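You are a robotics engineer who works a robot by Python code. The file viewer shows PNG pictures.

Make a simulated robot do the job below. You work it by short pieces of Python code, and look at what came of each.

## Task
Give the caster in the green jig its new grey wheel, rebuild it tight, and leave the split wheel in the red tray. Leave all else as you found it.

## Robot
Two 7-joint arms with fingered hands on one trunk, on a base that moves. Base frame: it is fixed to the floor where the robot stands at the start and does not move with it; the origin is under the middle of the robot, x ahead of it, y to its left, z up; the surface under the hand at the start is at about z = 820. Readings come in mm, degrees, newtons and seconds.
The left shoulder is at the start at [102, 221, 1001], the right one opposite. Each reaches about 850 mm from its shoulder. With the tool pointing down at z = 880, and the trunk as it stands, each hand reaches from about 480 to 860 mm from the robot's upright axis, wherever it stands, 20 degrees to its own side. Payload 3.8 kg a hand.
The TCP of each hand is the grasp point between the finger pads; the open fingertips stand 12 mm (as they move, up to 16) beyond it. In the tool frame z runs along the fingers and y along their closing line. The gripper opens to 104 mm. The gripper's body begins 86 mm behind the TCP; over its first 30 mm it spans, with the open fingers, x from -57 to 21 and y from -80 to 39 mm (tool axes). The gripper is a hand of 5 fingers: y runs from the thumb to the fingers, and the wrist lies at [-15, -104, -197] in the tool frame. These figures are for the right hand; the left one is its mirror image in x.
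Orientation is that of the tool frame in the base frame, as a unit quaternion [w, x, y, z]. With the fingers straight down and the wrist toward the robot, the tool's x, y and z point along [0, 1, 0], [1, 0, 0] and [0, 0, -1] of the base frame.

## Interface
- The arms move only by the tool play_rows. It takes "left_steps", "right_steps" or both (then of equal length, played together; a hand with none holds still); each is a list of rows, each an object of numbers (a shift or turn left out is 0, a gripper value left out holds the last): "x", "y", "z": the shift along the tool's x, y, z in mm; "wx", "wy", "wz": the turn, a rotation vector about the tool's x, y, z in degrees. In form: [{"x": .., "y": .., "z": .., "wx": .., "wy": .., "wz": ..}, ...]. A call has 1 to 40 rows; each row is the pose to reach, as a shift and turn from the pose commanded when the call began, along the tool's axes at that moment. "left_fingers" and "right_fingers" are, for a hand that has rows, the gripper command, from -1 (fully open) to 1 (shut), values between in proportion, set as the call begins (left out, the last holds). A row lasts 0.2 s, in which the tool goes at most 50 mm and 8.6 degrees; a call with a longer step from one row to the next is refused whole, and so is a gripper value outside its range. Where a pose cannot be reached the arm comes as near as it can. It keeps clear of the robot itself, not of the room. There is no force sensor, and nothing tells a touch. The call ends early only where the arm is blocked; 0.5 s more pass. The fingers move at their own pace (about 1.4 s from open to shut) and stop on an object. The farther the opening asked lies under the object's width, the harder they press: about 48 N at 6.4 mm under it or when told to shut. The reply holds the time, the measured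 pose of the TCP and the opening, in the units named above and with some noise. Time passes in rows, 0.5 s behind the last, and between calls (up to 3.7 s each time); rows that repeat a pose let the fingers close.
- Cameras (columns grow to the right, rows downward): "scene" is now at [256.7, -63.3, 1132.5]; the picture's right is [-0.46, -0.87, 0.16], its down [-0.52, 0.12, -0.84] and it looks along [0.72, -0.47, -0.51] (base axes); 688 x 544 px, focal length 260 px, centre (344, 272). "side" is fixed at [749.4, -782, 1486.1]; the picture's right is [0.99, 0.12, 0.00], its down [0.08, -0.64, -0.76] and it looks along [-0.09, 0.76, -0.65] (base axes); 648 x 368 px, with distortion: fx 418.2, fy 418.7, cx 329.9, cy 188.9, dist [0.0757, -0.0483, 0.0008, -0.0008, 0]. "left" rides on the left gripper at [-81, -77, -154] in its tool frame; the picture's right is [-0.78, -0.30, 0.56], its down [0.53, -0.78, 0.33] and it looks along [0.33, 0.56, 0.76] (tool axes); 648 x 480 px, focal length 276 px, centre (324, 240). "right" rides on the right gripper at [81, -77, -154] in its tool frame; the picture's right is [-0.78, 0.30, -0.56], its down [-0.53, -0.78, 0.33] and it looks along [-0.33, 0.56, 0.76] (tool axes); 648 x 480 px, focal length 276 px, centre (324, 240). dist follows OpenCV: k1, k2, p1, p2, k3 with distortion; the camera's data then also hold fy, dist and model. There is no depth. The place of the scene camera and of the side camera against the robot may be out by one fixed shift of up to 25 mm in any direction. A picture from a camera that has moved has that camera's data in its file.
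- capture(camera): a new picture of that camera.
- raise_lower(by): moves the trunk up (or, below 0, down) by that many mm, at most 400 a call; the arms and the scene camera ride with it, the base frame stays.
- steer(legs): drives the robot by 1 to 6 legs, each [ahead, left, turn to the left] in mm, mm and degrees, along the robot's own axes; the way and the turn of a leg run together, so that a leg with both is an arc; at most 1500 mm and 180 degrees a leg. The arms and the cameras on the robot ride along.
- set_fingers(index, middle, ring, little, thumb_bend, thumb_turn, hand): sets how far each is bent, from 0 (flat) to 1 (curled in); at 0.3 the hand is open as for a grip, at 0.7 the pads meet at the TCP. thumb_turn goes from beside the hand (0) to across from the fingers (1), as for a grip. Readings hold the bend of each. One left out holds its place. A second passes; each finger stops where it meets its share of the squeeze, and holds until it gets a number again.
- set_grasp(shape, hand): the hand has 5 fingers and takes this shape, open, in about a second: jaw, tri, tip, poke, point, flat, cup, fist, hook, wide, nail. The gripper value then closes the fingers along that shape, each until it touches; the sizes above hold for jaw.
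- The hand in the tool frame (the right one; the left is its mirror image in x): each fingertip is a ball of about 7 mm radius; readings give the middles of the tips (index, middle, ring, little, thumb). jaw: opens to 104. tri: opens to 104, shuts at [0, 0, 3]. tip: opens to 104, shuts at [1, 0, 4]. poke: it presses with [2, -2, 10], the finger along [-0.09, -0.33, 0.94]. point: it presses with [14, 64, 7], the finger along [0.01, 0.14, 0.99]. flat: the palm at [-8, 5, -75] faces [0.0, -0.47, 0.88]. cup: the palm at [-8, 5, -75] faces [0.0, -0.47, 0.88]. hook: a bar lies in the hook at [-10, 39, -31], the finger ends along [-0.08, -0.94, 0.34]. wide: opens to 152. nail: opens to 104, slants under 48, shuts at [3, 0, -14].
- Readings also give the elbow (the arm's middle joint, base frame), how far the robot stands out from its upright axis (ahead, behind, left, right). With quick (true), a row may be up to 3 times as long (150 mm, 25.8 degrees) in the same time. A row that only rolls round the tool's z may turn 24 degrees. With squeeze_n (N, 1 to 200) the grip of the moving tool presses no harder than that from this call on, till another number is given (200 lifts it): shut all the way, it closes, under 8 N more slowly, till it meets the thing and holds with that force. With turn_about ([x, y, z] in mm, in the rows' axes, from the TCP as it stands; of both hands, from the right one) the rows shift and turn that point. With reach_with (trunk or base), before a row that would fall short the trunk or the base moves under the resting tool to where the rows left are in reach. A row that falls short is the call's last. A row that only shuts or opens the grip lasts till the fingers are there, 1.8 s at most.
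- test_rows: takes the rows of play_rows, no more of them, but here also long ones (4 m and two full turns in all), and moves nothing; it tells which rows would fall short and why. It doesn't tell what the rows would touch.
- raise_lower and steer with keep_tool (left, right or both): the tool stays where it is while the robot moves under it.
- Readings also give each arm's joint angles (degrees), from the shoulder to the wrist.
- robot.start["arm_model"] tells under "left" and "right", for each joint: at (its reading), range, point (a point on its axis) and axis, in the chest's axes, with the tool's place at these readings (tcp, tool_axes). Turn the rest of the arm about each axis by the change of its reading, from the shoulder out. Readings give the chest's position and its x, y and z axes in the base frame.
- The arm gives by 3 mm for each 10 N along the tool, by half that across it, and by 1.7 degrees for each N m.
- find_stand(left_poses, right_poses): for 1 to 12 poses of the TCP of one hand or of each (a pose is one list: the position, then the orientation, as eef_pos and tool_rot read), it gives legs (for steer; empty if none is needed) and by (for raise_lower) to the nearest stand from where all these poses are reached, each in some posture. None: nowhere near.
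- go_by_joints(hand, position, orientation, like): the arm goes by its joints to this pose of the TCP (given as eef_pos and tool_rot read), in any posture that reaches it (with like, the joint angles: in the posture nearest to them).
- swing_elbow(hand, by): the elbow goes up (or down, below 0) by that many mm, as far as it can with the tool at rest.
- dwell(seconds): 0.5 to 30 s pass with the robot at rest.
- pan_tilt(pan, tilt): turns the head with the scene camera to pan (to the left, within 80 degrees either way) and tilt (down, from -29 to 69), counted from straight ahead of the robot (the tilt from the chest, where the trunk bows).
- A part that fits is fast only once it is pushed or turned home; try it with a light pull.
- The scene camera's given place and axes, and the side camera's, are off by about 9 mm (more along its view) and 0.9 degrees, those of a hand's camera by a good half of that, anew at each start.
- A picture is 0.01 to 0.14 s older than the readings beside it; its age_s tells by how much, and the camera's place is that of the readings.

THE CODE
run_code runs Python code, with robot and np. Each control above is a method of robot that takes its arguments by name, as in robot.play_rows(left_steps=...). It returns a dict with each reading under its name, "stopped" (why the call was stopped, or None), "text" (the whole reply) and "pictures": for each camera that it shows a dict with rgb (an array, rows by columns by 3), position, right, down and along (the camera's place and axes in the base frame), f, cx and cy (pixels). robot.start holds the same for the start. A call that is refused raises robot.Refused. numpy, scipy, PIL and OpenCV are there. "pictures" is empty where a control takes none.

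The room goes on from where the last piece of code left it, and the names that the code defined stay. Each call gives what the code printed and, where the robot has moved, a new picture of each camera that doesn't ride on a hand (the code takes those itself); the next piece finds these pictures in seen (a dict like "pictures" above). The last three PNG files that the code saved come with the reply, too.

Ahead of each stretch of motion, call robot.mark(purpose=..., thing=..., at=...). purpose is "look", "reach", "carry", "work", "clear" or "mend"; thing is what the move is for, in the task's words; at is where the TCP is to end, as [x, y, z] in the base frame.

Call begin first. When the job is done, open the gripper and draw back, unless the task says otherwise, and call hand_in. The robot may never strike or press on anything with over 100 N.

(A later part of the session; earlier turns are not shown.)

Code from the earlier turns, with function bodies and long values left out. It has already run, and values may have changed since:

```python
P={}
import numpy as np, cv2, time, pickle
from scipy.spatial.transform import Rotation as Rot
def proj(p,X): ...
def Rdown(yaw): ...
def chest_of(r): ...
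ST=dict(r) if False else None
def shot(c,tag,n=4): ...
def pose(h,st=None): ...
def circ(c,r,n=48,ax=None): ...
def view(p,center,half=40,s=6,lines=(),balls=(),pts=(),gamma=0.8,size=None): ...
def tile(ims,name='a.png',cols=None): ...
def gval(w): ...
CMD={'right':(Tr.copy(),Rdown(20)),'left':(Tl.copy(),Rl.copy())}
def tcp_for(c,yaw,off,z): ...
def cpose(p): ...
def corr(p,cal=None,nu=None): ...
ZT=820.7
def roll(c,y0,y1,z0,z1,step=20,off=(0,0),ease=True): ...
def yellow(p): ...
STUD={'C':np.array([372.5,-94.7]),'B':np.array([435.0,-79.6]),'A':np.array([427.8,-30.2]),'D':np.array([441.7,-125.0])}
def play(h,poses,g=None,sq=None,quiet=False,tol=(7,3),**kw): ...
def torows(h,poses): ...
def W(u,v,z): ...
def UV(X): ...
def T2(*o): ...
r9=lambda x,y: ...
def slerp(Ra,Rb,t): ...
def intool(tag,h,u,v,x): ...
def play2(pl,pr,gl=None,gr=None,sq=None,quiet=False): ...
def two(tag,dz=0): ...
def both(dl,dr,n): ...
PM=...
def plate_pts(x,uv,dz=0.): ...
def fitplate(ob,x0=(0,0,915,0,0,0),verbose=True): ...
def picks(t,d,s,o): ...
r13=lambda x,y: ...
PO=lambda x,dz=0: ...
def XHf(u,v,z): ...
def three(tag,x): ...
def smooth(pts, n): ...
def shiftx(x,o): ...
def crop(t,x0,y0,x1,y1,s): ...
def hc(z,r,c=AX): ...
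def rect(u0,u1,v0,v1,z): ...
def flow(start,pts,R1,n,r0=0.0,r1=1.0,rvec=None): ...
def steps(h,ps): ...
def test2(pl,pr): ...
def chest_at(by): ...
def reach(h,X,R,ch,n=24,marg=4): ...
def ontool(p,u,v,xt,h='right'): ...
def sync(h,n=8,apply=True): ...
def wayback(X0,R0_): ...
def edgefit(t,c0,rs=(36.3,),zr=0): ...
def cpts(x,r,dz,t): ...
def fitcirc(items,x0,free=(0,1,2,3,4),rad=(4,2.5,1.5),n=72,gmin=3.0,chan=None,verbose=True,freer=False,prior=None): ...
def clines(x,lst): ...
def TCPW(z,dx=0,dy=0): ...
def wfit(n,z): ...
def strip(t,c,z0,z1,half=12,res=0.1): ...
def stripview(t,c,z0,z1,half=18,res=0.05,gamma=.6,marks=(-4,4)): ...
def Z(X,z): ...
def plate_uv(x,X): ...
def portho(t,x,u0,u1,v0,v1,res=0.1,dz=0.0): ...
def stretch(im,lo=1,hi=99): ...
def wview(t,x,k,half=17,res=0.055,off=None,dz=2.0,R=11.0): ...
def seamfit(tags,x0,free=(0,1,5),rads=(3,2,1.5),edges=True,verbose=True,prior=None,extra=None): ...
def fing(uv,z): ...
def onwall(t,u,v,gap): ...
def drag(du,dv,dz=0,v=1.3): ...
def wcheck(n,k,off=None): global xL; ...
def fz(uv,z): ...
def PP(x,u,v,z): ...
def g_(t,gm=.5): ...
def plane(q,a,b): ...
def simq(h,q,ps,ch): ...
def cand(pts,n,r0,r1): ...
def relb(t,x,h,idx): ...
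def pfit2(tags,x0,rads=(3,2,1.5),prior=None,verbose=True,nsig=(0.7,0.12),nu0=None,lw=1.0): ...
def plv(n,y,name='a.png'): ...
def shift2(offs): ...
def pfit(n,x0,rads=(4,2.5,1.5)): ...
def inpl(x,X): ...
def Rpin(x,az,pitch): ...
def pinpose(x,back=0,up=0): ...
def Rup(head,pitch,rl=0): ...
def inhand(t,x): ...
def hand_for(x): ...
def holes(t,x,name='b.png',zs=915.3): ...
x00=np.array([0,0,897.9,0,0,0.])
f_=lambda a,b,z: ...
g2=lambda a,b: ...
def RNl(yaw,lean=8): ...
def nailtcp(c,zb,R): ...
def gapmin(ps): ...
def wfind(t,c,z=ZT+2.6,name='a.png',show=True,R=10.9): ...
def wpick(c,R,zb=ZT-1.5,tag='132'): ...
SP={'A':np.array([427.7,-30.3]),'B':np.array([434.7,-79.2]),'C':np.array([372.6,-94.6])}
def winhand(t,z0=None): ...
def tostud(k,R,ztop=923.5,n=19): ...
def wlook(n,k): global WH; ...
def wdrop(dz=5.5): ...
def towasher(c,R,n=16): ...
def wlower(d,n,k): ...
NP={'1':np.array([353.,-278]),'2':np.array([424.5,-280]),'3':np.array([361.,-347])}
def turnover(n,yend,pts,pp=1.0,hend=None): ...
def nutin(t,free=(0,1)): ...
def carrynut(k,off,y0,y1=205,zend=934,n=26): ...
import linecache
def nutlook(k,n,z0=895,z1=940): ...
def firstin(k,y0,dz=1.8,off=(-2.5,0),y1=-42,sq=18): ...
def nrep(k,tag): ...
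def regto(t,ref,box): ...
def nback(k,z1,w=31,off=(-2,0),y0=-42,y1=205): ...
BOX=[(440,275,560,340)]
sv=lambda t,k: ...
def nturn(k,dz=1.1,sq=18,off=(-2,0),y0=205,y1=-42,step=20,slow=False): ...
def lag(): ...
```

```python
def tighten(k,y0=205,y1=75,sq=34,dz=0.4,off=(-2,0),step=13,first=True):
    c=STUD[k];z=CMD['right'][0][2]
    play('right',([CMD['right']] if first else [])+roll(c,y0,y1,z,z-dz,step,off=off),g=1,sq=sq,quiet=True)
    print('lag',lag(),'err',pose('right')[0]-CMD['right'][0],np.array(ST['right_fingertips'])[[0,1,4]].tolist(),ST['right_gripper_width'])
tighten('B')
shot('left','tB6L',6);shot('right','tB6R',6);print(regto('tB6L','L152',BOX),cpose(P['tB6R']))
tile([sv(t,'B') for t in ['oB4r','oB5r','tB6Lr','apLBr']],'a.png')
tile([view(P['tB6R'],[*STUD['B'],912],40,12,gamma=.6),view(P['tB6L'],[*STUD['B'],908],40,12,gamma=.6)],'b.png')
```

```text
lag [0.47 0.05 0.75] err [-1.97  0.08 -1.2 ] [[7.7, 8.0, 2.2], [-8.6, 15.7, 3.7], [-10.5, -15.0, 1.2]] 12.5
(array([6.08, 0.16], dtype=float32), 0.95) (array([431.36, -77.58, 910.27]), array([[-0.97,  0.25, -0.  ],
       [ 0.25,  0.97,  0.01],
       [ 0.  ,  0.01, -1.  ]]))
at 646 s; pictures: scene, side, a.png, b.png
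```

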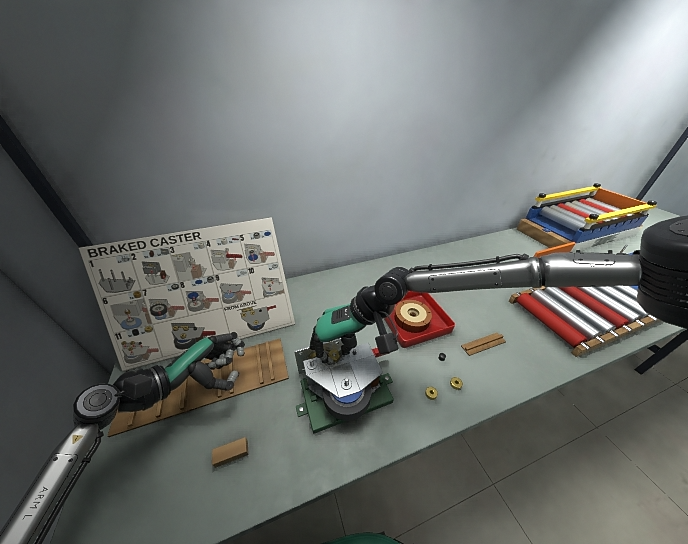

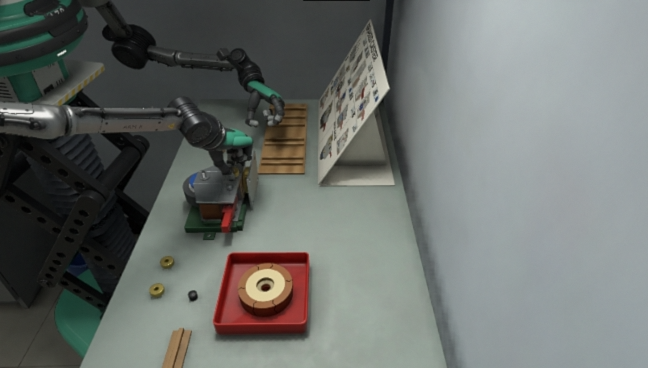

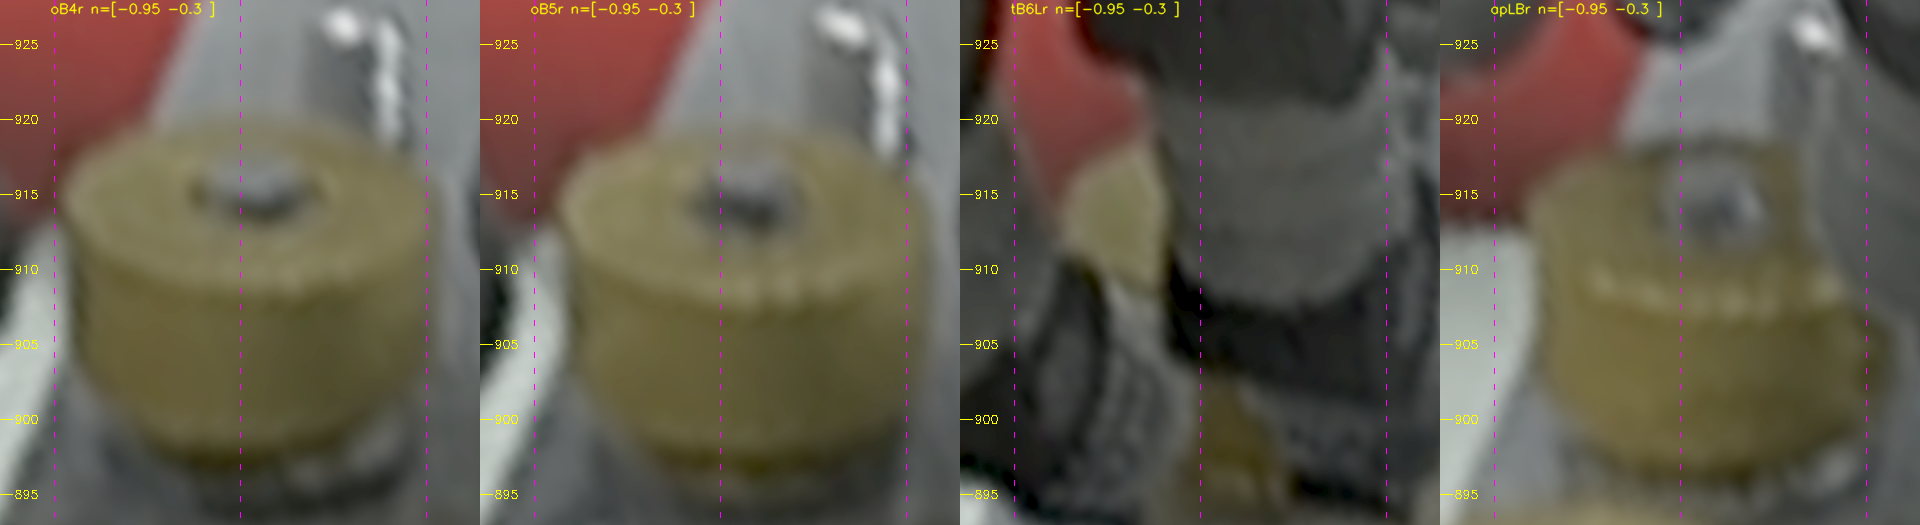

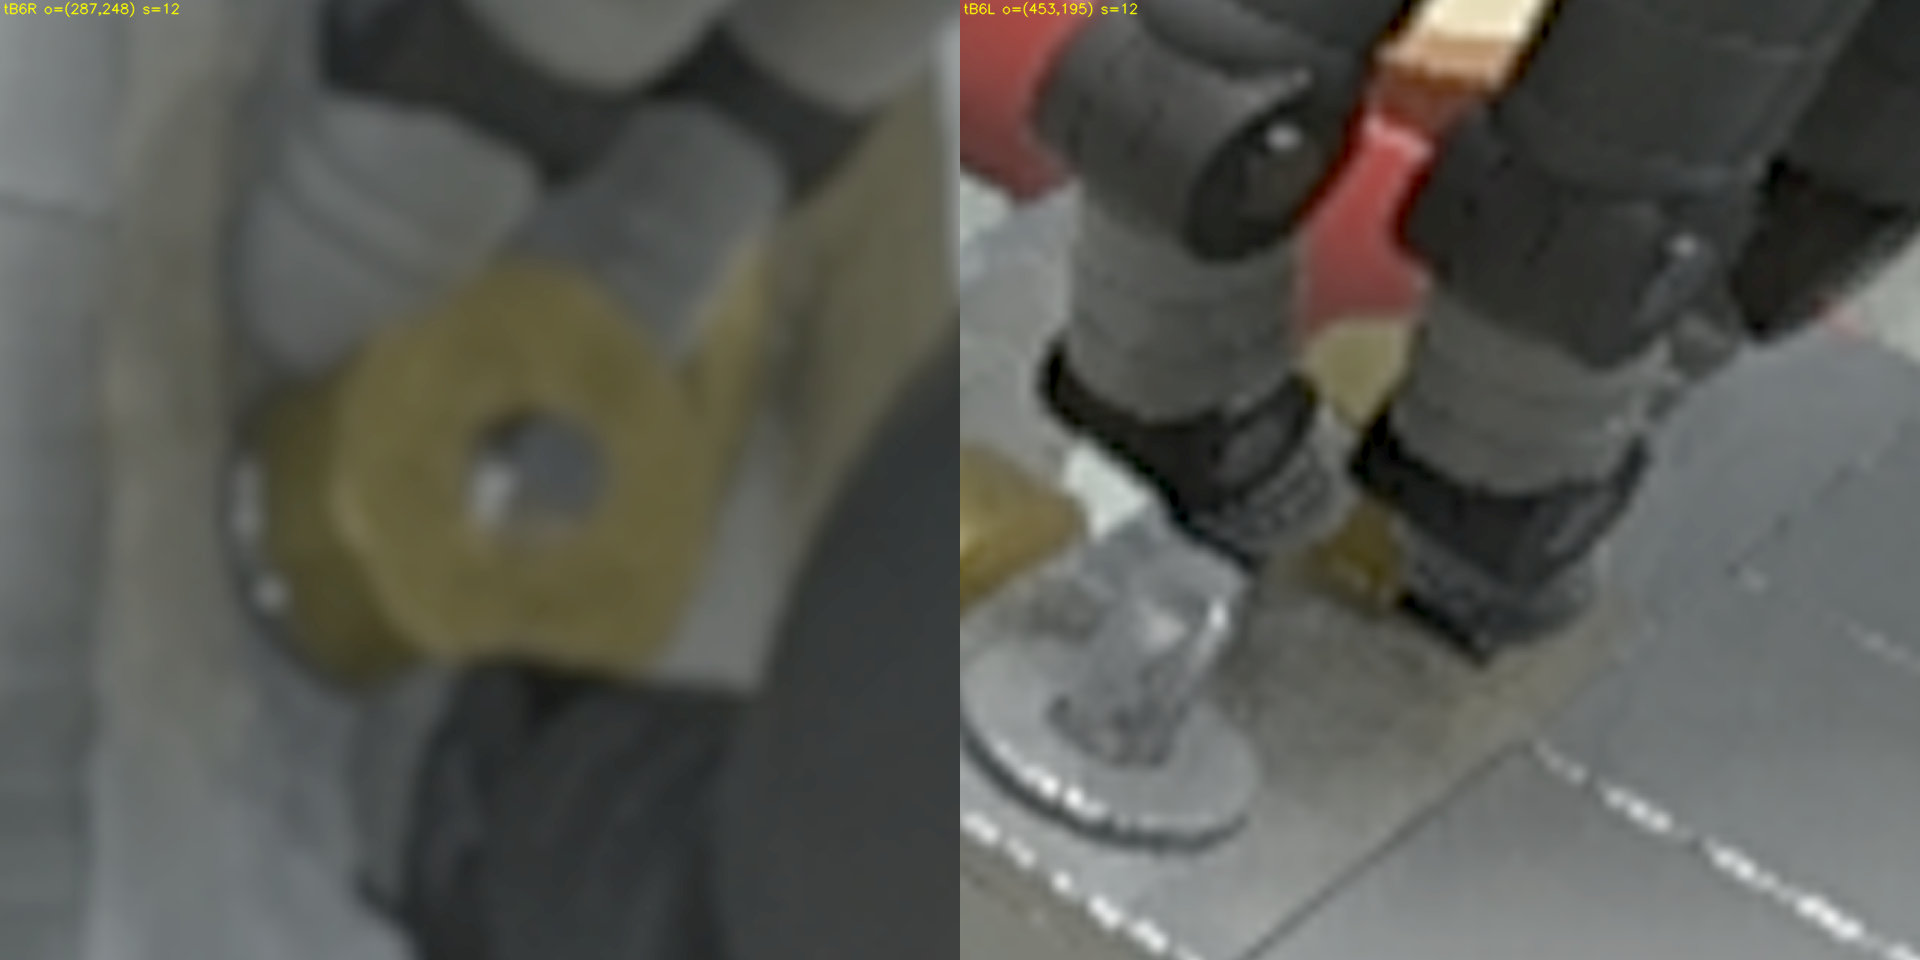

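```python
for t in['oB3','oB4','oB5','tB5L','tB6L','apLB']:
    print(t,'caster',regto(t,'L152',[(430,268,480,312)]),'jig',regto(t,'L152',[(405,325,475,375)]),'tray',regto(t,'L152',[(415,165,455,205)]), pose('left',P[t]['st'])[0],proj(corr(P[t]),np.array([[*SP['A'],900.]])))
shot('side','SD153',4);shot('scene','S153',4)
tile([view(P['L152'],(500,270),120,4),view(P['tB6L'],(500,270),120,4)],'b.png')
```

```text
oB3 caster (array([ 0.19, -1.08], dtype=float32), 0.989) jig (array([ 0.04, -0.94], dtype=float32), 0.999) tray (array([ 0.12, -0.66], dtype=float32), 0.999) [457.6 112.5 903.8] [[471.08 258.13]]
oB4 caster (array([ 1.74, -1.19], dtype=float32), 0.996) jig (array([ 1.08, -1.5 ], dtype=float32), 0.998) tray (array([ 0.89, -1.83], dtype=float32), 0.999) [457.7 111.1 905.2] [[468.67 260.3 ]]
oB5 caster (array([2.72, 0.08], dtype=float32), 0.982) jig (array([ 1.32, -1.44], dtype=float32), 0.998) tray (array([ 0.94, -1.67], dtype=float32), 0.999) [456.6 111.3 905.2] [[468.01 259.11]]
tB5L caster (array([ 1.91, -0.27], dtype=float32), 0.971) jig (array([ 0.59, -1.02], dtype=float32), 0.964) tray (array([ 0.59, -1.78], dtype=float32), 0.999) [457.8 112.1 904.6] [[469.42 259.54]]
tB6L caster (array([5.78, 0.88], dtype=float32), 0.945) jig (array([ 1.65, -1.49], dtype=float32), 0.984) tray (array([ 1.17, -1.86], dtype=float32), 0.999) [456.2 111.1 905.7] [[467.35 259.3 ]]
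apLB caster (array([3.66, 1.76], dtype=float32), 0.971) jig (array([2.69, 1.34], dtype=float32), 0.966) tray (array([1.66, 0.06], dtype=float32), 0.915) [455.4 112.1 904. ] [[467.79 257.39]]
at 646 s; pictures: b.png
```

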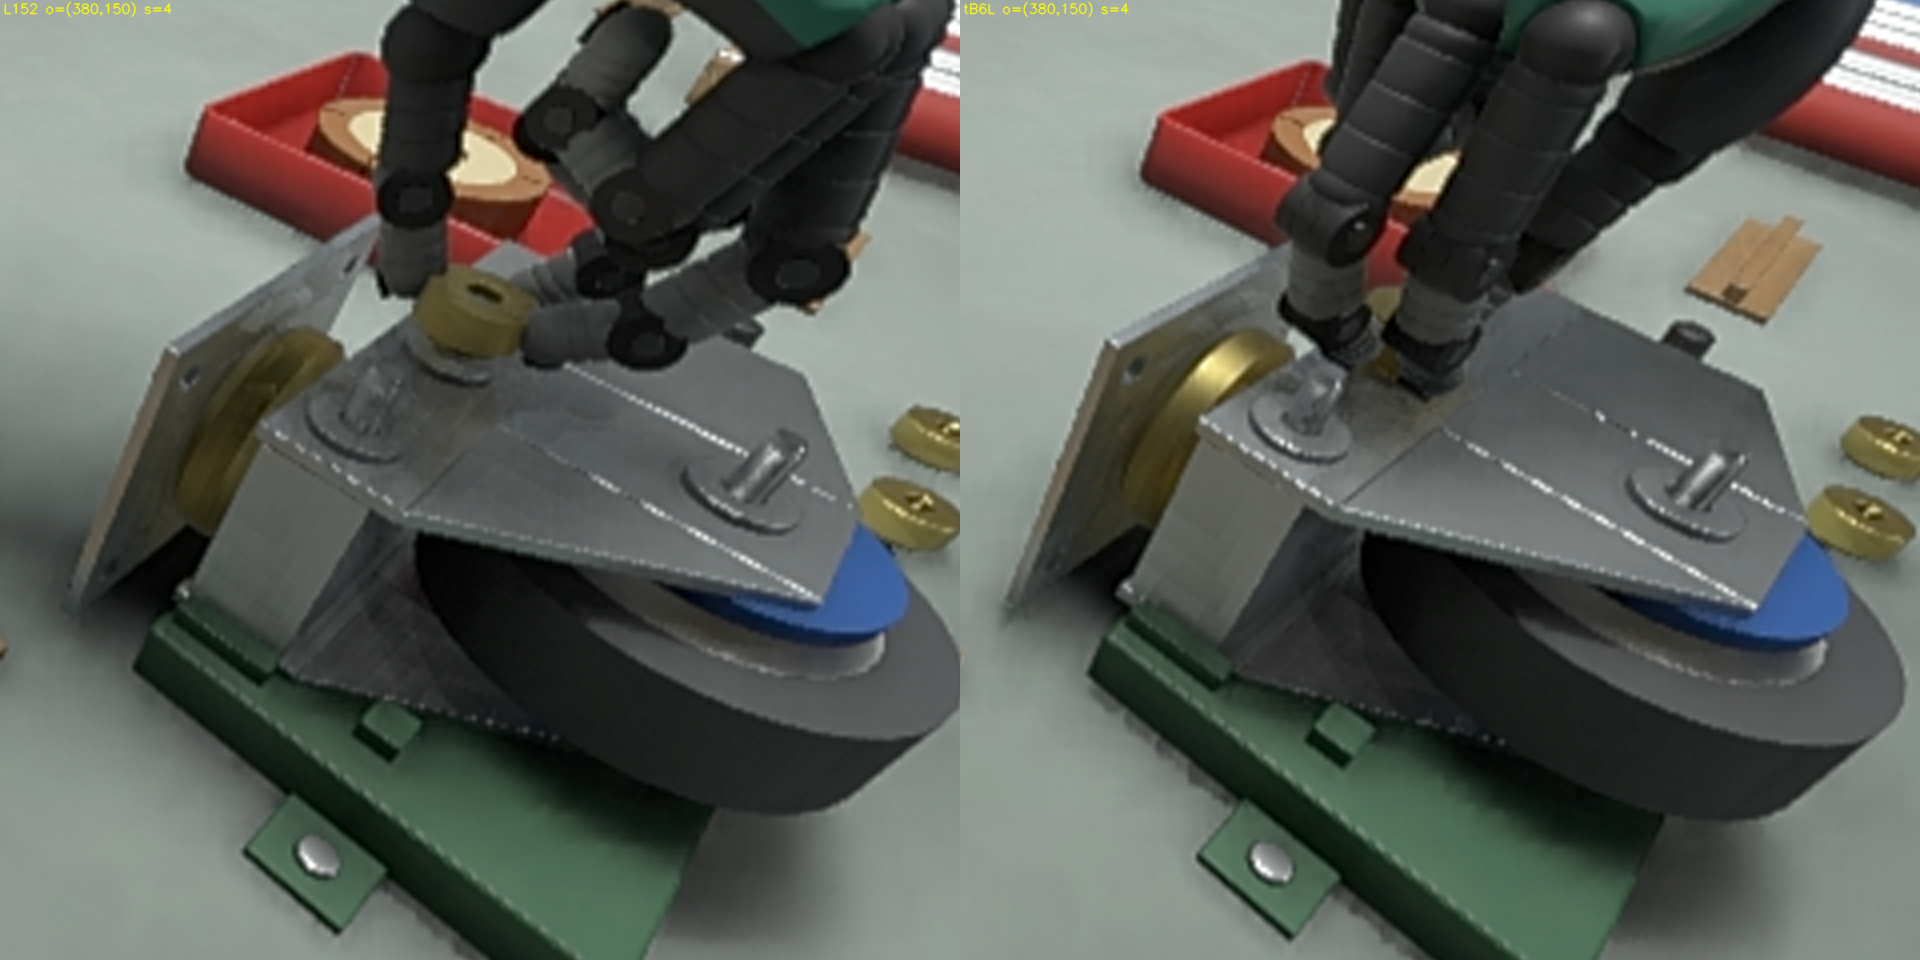

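```python
def tonext(p,what,yaw=70,w=34,n=18,zend=858):
    X,R=CMD['right'];T=tcp_for(p,yaw,(-2.4,0),zend)
    robot.mark(purpose='reach',thing=what,at=[round(T[0],1),round(T[1],1),835])
    ps=[(X,R),(X+[0,0,1],R)]+flow((X+[0,0,1],R),[X+[0,0,40],[X[0]+(T[0]-X[0])*.3,X[1]-50,955],[T[0],T[1]+25,935],[T[0],T[1],890],T],yaw,n,0.2,0.9)
    print(steps('right',ps));play('right',ps,g=gval(w))
def nutfind(n,p0):
    p=shot('right','R'+n,6)
    x=fitcirc([('R'+n,12.2,0,1,None),('R'+n,3.6,0,-1)],[*p0,ZT+14,0,0],free=(0,1),chan=(.5,.5,-.6),rad=(6,4,2.5,1.5))
    print(x,pose('right')[0],cpose(p)[0],CMD['right'][0])
    return x,view(p,x[:3],60,8,gamma=.6,lines=[circ([x[0],x[1],z],12.4) for z in(ZT+3.3,ZT+14)])
tonext(NP['1'],'brass nut for the axle stud')
x,im=nutfind('154',NP['1']);q=shot('left','L154',8);shot('scene','S154',6)
print(regto('L154','L152',[(430,268,480,312)]),regto('L154','L152',[(405,325,475,375)]))
tile([im,view(q,[410,-70,905],60,8,gamma=.6,lines=[circ([*SP[k],z],r) for k in 'ABC' for z,r in((915.3,2.9),(900,10.9))])],'a.png')
tile([view(P['L154'],[*STUD['B'],908],24,20,gamma=.7),view(P['apLB'],[*STUD['B'],908],24,20,gamma=.7)],'b.png')
```

```text
(np.float64(30.2), np.float64(0.5))
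right t 651.1 pos [ 349.7 -278.3  856.8] yaw 70.0 err [-1.04 -1.12 -1.2 ] [ 0.36  0.05 -0.04] w 34.9 
circ [ 351.39 -280.23  834.7     0.      0.      0.  ] n [65, 72] med res 0.40
[ 351.39 -280.23  834.7     0.      0.      0.  ] [ 349.7 -278.3  856.8] [ 350.9  -276.23  857.73] [ 350.74 -277.18  858.  ]
(array([5.29, 1.2 ], dtype=float32), 0.941) (array([ 1.23, -1.36], dtype=float32), 0.985)
at 651 s; pictures: scene, side, a.png, b.png
```

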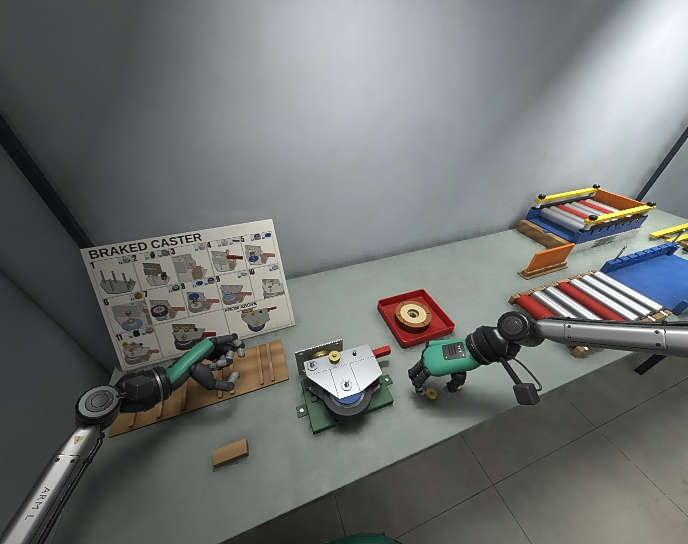

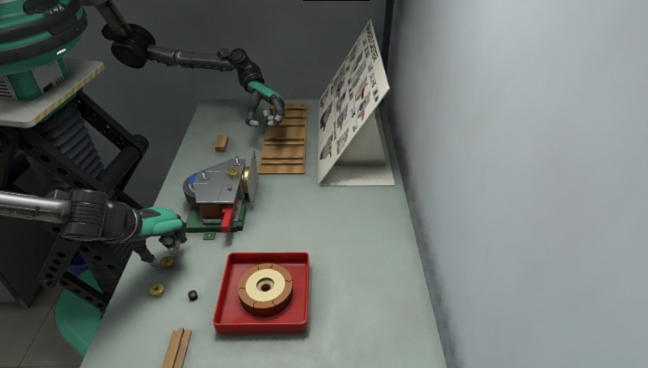

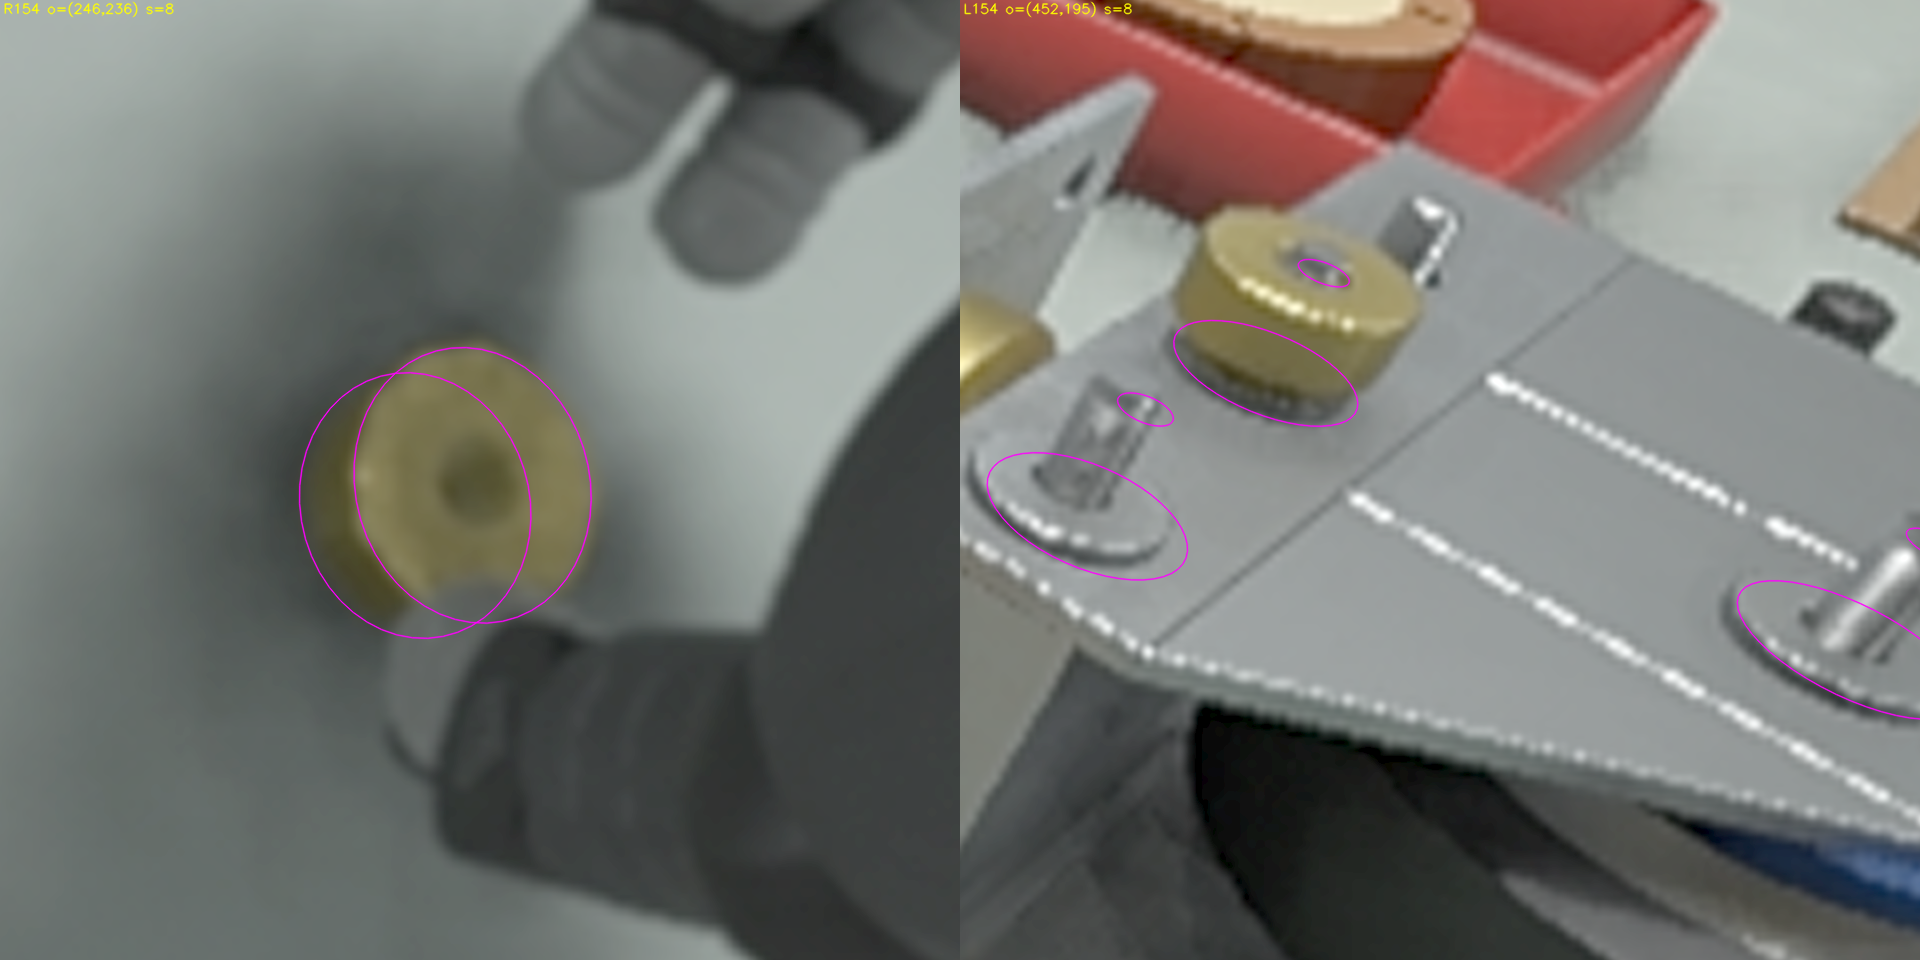

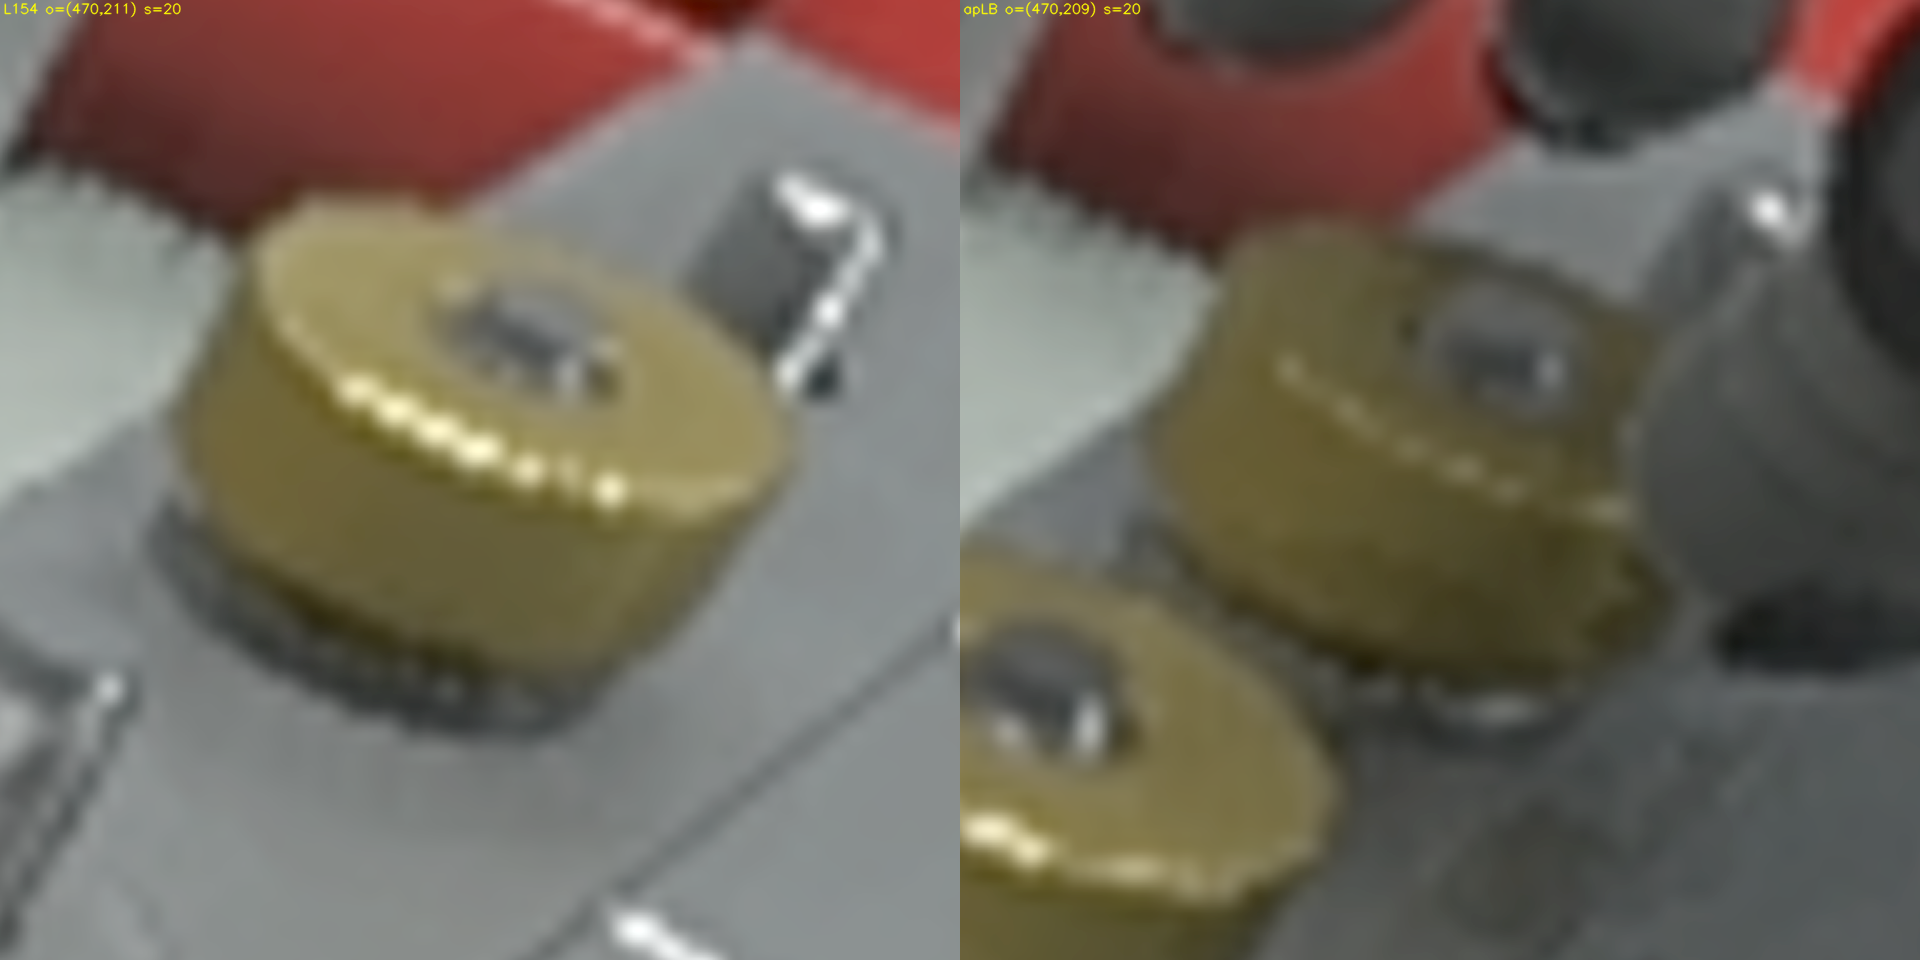

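```python
import re
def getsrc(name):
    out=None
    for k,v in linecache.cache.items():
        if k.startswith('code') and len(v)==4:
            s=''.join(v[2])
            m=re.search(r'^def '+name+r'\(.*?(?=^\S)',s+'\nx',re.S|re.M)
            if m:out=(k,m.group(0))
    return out
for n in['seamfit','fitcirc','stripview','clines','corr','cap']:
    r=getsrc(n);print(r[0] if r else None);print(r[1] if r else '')
print(x00,PO)
```

```text
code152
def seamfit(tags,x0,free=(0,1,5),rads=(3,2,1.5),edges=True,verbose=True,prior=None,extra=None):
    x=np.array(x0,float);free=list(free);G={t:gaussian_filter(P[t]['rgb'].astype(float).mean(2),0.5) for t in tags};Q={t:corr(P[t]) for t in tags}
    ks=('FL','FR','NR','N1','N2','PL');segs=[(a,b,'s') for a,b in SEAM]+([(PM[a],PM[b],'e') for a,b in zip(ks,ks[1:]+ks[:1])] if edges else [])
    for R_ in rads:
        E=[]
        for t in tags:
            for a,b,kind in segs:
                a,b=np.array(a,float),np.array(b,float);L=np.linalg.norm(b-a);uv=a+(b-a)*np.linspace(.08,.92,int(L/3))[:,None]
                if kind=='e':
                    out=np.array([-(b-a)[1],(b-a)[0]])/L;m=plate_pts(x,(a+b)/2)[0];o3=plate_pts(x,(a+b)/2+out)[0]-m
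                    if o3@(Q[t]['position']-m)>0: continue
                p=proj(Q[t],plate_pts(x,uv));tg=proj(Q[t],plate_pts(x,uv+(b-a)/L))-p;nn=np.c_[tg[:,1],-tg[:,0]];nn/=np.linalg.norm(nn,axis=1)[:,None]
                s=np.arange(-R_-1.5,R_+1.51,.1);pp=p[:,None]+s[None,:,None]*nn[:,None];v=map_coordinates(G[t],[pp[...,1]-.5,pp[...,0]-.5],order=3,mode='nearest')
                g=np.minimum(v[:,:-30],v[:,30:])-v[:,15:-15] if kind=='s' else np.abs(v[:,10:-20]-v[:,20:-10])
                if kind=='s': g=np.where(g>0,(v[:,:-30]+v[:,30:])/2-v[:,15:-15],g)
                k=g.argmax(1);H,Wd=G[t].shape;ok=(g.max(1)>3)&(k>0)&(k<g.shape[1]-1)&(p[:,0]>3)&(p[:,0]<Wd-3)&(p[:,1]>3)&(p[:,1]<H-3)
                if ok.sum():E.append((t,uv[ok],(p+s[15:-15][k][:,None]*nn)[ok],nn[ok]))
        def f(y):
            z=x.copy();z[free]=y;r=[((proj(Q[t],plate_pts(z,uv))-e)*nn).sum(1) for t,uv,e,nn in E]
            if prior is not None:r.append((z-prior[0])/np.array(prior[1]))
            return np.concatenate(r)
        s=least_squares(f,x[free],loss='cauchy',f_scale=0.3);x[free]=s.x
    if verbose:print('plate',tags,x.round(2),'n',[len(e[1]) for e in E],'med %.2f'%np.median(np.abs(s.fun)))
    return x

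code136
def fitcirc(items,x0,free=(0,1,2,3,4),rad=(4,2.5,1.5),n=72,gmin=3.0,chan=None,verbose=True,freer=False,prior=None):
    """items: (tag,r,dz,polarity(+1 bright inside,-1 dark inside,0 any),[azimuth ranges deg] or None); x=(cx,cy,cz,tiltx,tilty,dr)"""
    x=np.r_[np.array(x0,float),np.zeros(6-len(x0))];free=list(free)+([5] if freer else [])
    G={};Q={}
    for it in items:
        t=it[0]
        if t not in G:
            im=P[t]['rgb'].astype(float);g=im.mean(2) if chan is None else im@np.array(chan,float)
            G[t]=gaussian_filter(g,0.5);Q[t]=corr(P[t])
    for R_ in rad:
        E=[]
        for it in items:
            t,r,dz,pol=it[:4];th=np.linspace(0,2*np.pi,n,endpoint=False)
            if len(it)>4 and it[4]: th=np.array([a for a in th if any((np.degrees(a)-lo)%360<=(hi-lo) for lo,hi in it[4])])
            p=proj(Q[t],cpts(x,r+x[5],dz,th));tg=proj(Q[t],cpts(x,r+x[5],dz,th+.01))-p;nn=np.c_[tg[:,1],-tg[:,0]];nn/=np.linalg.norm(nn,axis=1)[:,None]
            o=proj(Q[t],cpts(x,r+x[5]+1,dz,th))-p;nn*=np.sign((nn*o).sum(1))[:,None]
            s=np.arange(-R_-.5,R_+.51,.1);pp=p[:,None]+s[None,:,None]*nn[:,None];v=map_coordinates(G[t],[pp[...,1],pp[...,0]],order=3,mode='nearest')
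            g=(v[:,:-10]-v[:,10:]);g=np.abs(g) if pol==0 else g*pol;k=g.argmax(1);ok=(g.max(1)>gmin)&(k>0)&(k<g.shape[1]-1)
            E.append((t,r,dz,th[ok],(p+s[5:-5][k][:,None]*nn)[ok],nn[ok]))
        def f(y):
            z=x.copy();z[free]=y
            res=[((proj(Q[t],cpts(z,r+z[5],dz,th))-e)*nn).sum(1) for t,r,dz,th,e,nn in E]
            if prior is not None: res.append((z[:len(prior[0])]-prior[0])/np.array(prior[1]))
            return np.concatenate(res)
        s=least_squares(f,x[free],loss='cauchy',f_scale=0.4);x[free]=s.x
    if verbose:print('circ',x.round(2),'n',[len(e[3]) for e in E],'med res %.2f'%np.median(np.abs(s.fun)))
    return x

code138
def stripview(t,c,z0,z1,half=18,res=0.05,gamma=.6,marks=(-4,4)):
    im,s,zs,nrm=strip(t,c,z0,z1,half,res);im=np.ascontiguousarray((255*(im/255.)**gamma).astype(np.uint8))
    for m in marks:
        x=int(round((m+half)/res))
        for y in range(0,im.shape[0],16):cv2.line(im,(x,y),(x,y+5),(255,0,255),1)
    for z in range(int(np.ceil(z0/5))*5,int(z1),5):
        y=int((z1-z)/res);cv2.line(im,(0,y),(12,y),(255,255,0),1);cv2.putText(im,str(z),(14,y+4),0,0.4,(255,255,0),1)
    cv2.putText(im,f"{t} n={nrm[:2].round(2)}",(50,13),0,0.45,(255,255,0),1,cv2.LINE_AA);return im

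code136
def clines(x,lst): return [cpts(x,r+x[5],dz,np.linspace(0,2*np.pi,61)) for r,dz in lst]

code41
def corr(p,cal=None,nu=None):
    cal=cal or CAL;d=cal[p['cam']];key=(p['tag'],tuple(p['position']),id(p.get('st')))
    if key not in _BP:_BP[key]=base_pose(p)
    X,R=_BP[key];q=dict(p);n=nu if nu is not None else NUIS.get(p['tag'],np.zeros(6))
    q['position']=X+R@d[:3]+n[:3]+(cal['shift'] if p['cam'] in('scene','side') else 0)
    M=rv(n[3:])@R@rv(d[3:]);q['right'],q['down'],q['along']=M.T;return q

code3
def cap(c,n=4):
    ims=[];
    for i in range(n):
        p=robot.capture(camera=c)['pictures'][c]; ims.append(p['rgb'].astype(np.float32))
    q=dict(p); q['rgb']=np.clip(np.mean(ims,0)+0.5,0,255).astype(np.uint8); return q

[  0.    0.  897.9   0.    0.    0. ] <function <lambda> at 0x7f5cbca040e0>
at 651 s; pictures: none, as the robot has not moved
```

```python
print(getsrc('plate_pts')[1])
xa=seamfit(['L148'],x00,rads=(3,2,1.5))
xb=seamfit(['L154'],[1,0,897.9,0,0,-2],rads=(4,3,2,1.5))
xc=seamfit(['S154'],[1,0,897.9,0,0,-2],rads=(2,1.5))
xd=seamfit(['S142'],x00,rads=(2,1.5))
xe=seamfit(['L154','S154','tB6R'],xb,free=(0,1,2,3,4,5),rads=(2,1.5))
xf=seamfit(['L154'],xb,free=(0,1,3,4,5),rads=(2,1.5))
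xg=seamfit(['L148'],xa,free=(0,1,3,4,5),rads=(2,1.5))
xh=seamfit(['tB6R'],xb,rads=(3,2,1.5))
xi=seamfit(['tB4R'],x00,rads=(3,2,1.5))
uvk={k:UV(np.r_[STUD[k],897.9]) for k in 'ABCD'};print(uvk)
for nm,x in(('x00',x00),('L148',xa),('L154',xb),('S154',xc),('S142',xd),('all',xe),('tB6R',xh),('tB4R',xi)):print(nm,[plate_pts(x,np.array(uvk[k][:2]))[0][:2].round(1).tolist() for k in 'ABCD'])
```

```text
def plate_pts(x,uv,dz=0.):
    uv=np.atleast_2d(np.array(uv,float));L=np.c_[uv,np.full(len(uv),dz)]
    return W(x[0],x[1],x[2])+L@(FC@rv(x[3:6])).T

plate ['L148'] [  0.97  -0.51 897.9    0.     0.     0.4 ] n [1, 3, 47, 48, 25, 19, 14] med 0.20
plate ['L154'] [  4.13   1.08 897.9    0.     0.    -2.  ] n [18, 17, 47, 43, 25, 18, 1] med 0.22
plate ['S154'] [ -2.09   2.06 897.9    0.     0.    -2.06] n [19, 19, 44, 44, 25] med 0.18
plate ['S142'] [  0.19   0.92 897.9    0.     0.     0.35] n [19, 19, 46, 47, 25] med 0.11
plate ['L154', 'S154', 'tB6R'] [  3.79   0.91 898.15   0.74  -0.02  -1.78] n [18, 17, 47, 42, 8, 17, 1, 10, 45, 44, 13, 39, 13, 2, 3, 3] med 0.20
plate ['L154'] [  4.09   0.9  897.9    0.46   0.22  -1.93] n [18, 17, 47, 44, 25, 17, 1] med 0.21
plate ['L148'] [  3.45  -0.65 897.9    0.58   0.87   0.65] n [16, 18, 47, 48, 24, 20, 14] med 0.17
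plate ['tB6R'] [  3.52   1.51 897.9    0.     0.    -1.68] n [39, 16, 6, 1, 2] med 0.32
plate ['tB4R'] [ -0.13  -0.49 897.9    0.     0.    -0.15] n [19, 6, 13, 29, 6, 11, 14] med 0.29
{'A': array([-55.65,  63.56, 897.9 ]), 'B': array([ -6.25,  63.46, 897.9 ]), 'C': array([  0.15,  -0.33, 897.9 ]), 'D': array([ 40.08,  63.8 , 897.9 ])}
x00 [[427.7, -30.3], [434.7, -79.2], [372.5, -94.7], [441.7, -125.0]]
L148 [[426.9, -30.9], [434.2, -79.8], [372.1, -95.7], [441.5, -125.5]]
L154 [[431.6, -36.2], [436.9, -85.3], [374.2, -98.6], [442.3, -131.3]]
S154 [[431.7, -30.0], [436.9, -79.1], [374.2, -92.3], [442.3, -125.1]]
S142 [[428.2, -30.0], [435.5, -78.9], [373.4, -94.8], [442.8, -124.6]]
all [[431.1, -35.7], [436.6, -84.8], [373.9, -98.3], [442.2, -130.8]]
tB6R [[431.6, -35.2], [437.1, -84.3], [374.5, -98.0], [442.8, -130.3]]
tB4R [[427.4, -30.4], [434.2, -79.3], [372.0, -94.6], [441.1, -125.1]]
at 651 s; pictures: none, as the robot has not moved
```

```python
ch=(.5,.5,-.6)
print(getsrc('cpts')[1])
for t in['tB3R','tB4R','tB5R','tB6R']:
    fitcirc([(t,3.4,0,-1)],[435,-80,914.5,0,0],free=(0,1),chan=ch,rad=(6,4,2.5,1.5))
fitcirc([('S154',12.3,0,1),('S154',3.4,0,-1)],[435,-80,914.,0,0],free=(0,1),chan=ch,rad=(3,2,1.5))
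def plines(x):
    L=[plate_pts(x,np.linspace(np.array(PM[a],float),np.array(PM[b],float),12)) for a,b in zip(('FL','FR','NR','N1','N2','PL'),('FR','NR','N1','N2','PL','FL'))]
    for k in 'ABC':
        c=plate_pts(x,uvk[k][:2])[0];L+=[circ([c[0],c[1],900],10.9),circ([c[0],c[1],915.3],2.9)]
    c=plate_pts(x,uvk['D'][:2])[0];L+=[circ([c[0],c[1],908],4)]
    return L
x1=np.array([1.5,1.3,897.9,0,0,-2.])
tile([view(P['S154'],[405,-90,900],60,8,lines=plines(x1)),view(P['L154'],[405,-70,900],80,6,lines=plines(x1))],'a.png')
tile([view(P['tB6R'],[420,-80,900],120,4,lines=plines(x1)),view(P['R154'],[405,-100,900],120,4,lines=plines(x1))],'b.png')
```

```text
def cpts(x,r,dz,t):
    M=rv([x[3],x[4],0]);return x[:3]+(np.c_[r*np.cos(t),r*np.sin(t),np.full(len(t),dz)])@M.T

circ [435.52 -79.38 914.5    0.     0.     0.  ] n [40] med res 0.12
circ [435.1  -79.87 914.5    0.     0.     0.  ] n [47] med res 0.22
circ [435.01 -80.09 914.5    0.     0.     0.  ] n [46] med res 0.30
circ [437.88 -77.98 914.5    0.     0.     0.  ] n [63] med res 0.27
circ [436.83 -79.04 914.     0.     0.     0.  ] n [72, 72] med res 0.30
at 651 s; pictures: a.png, b.png
```

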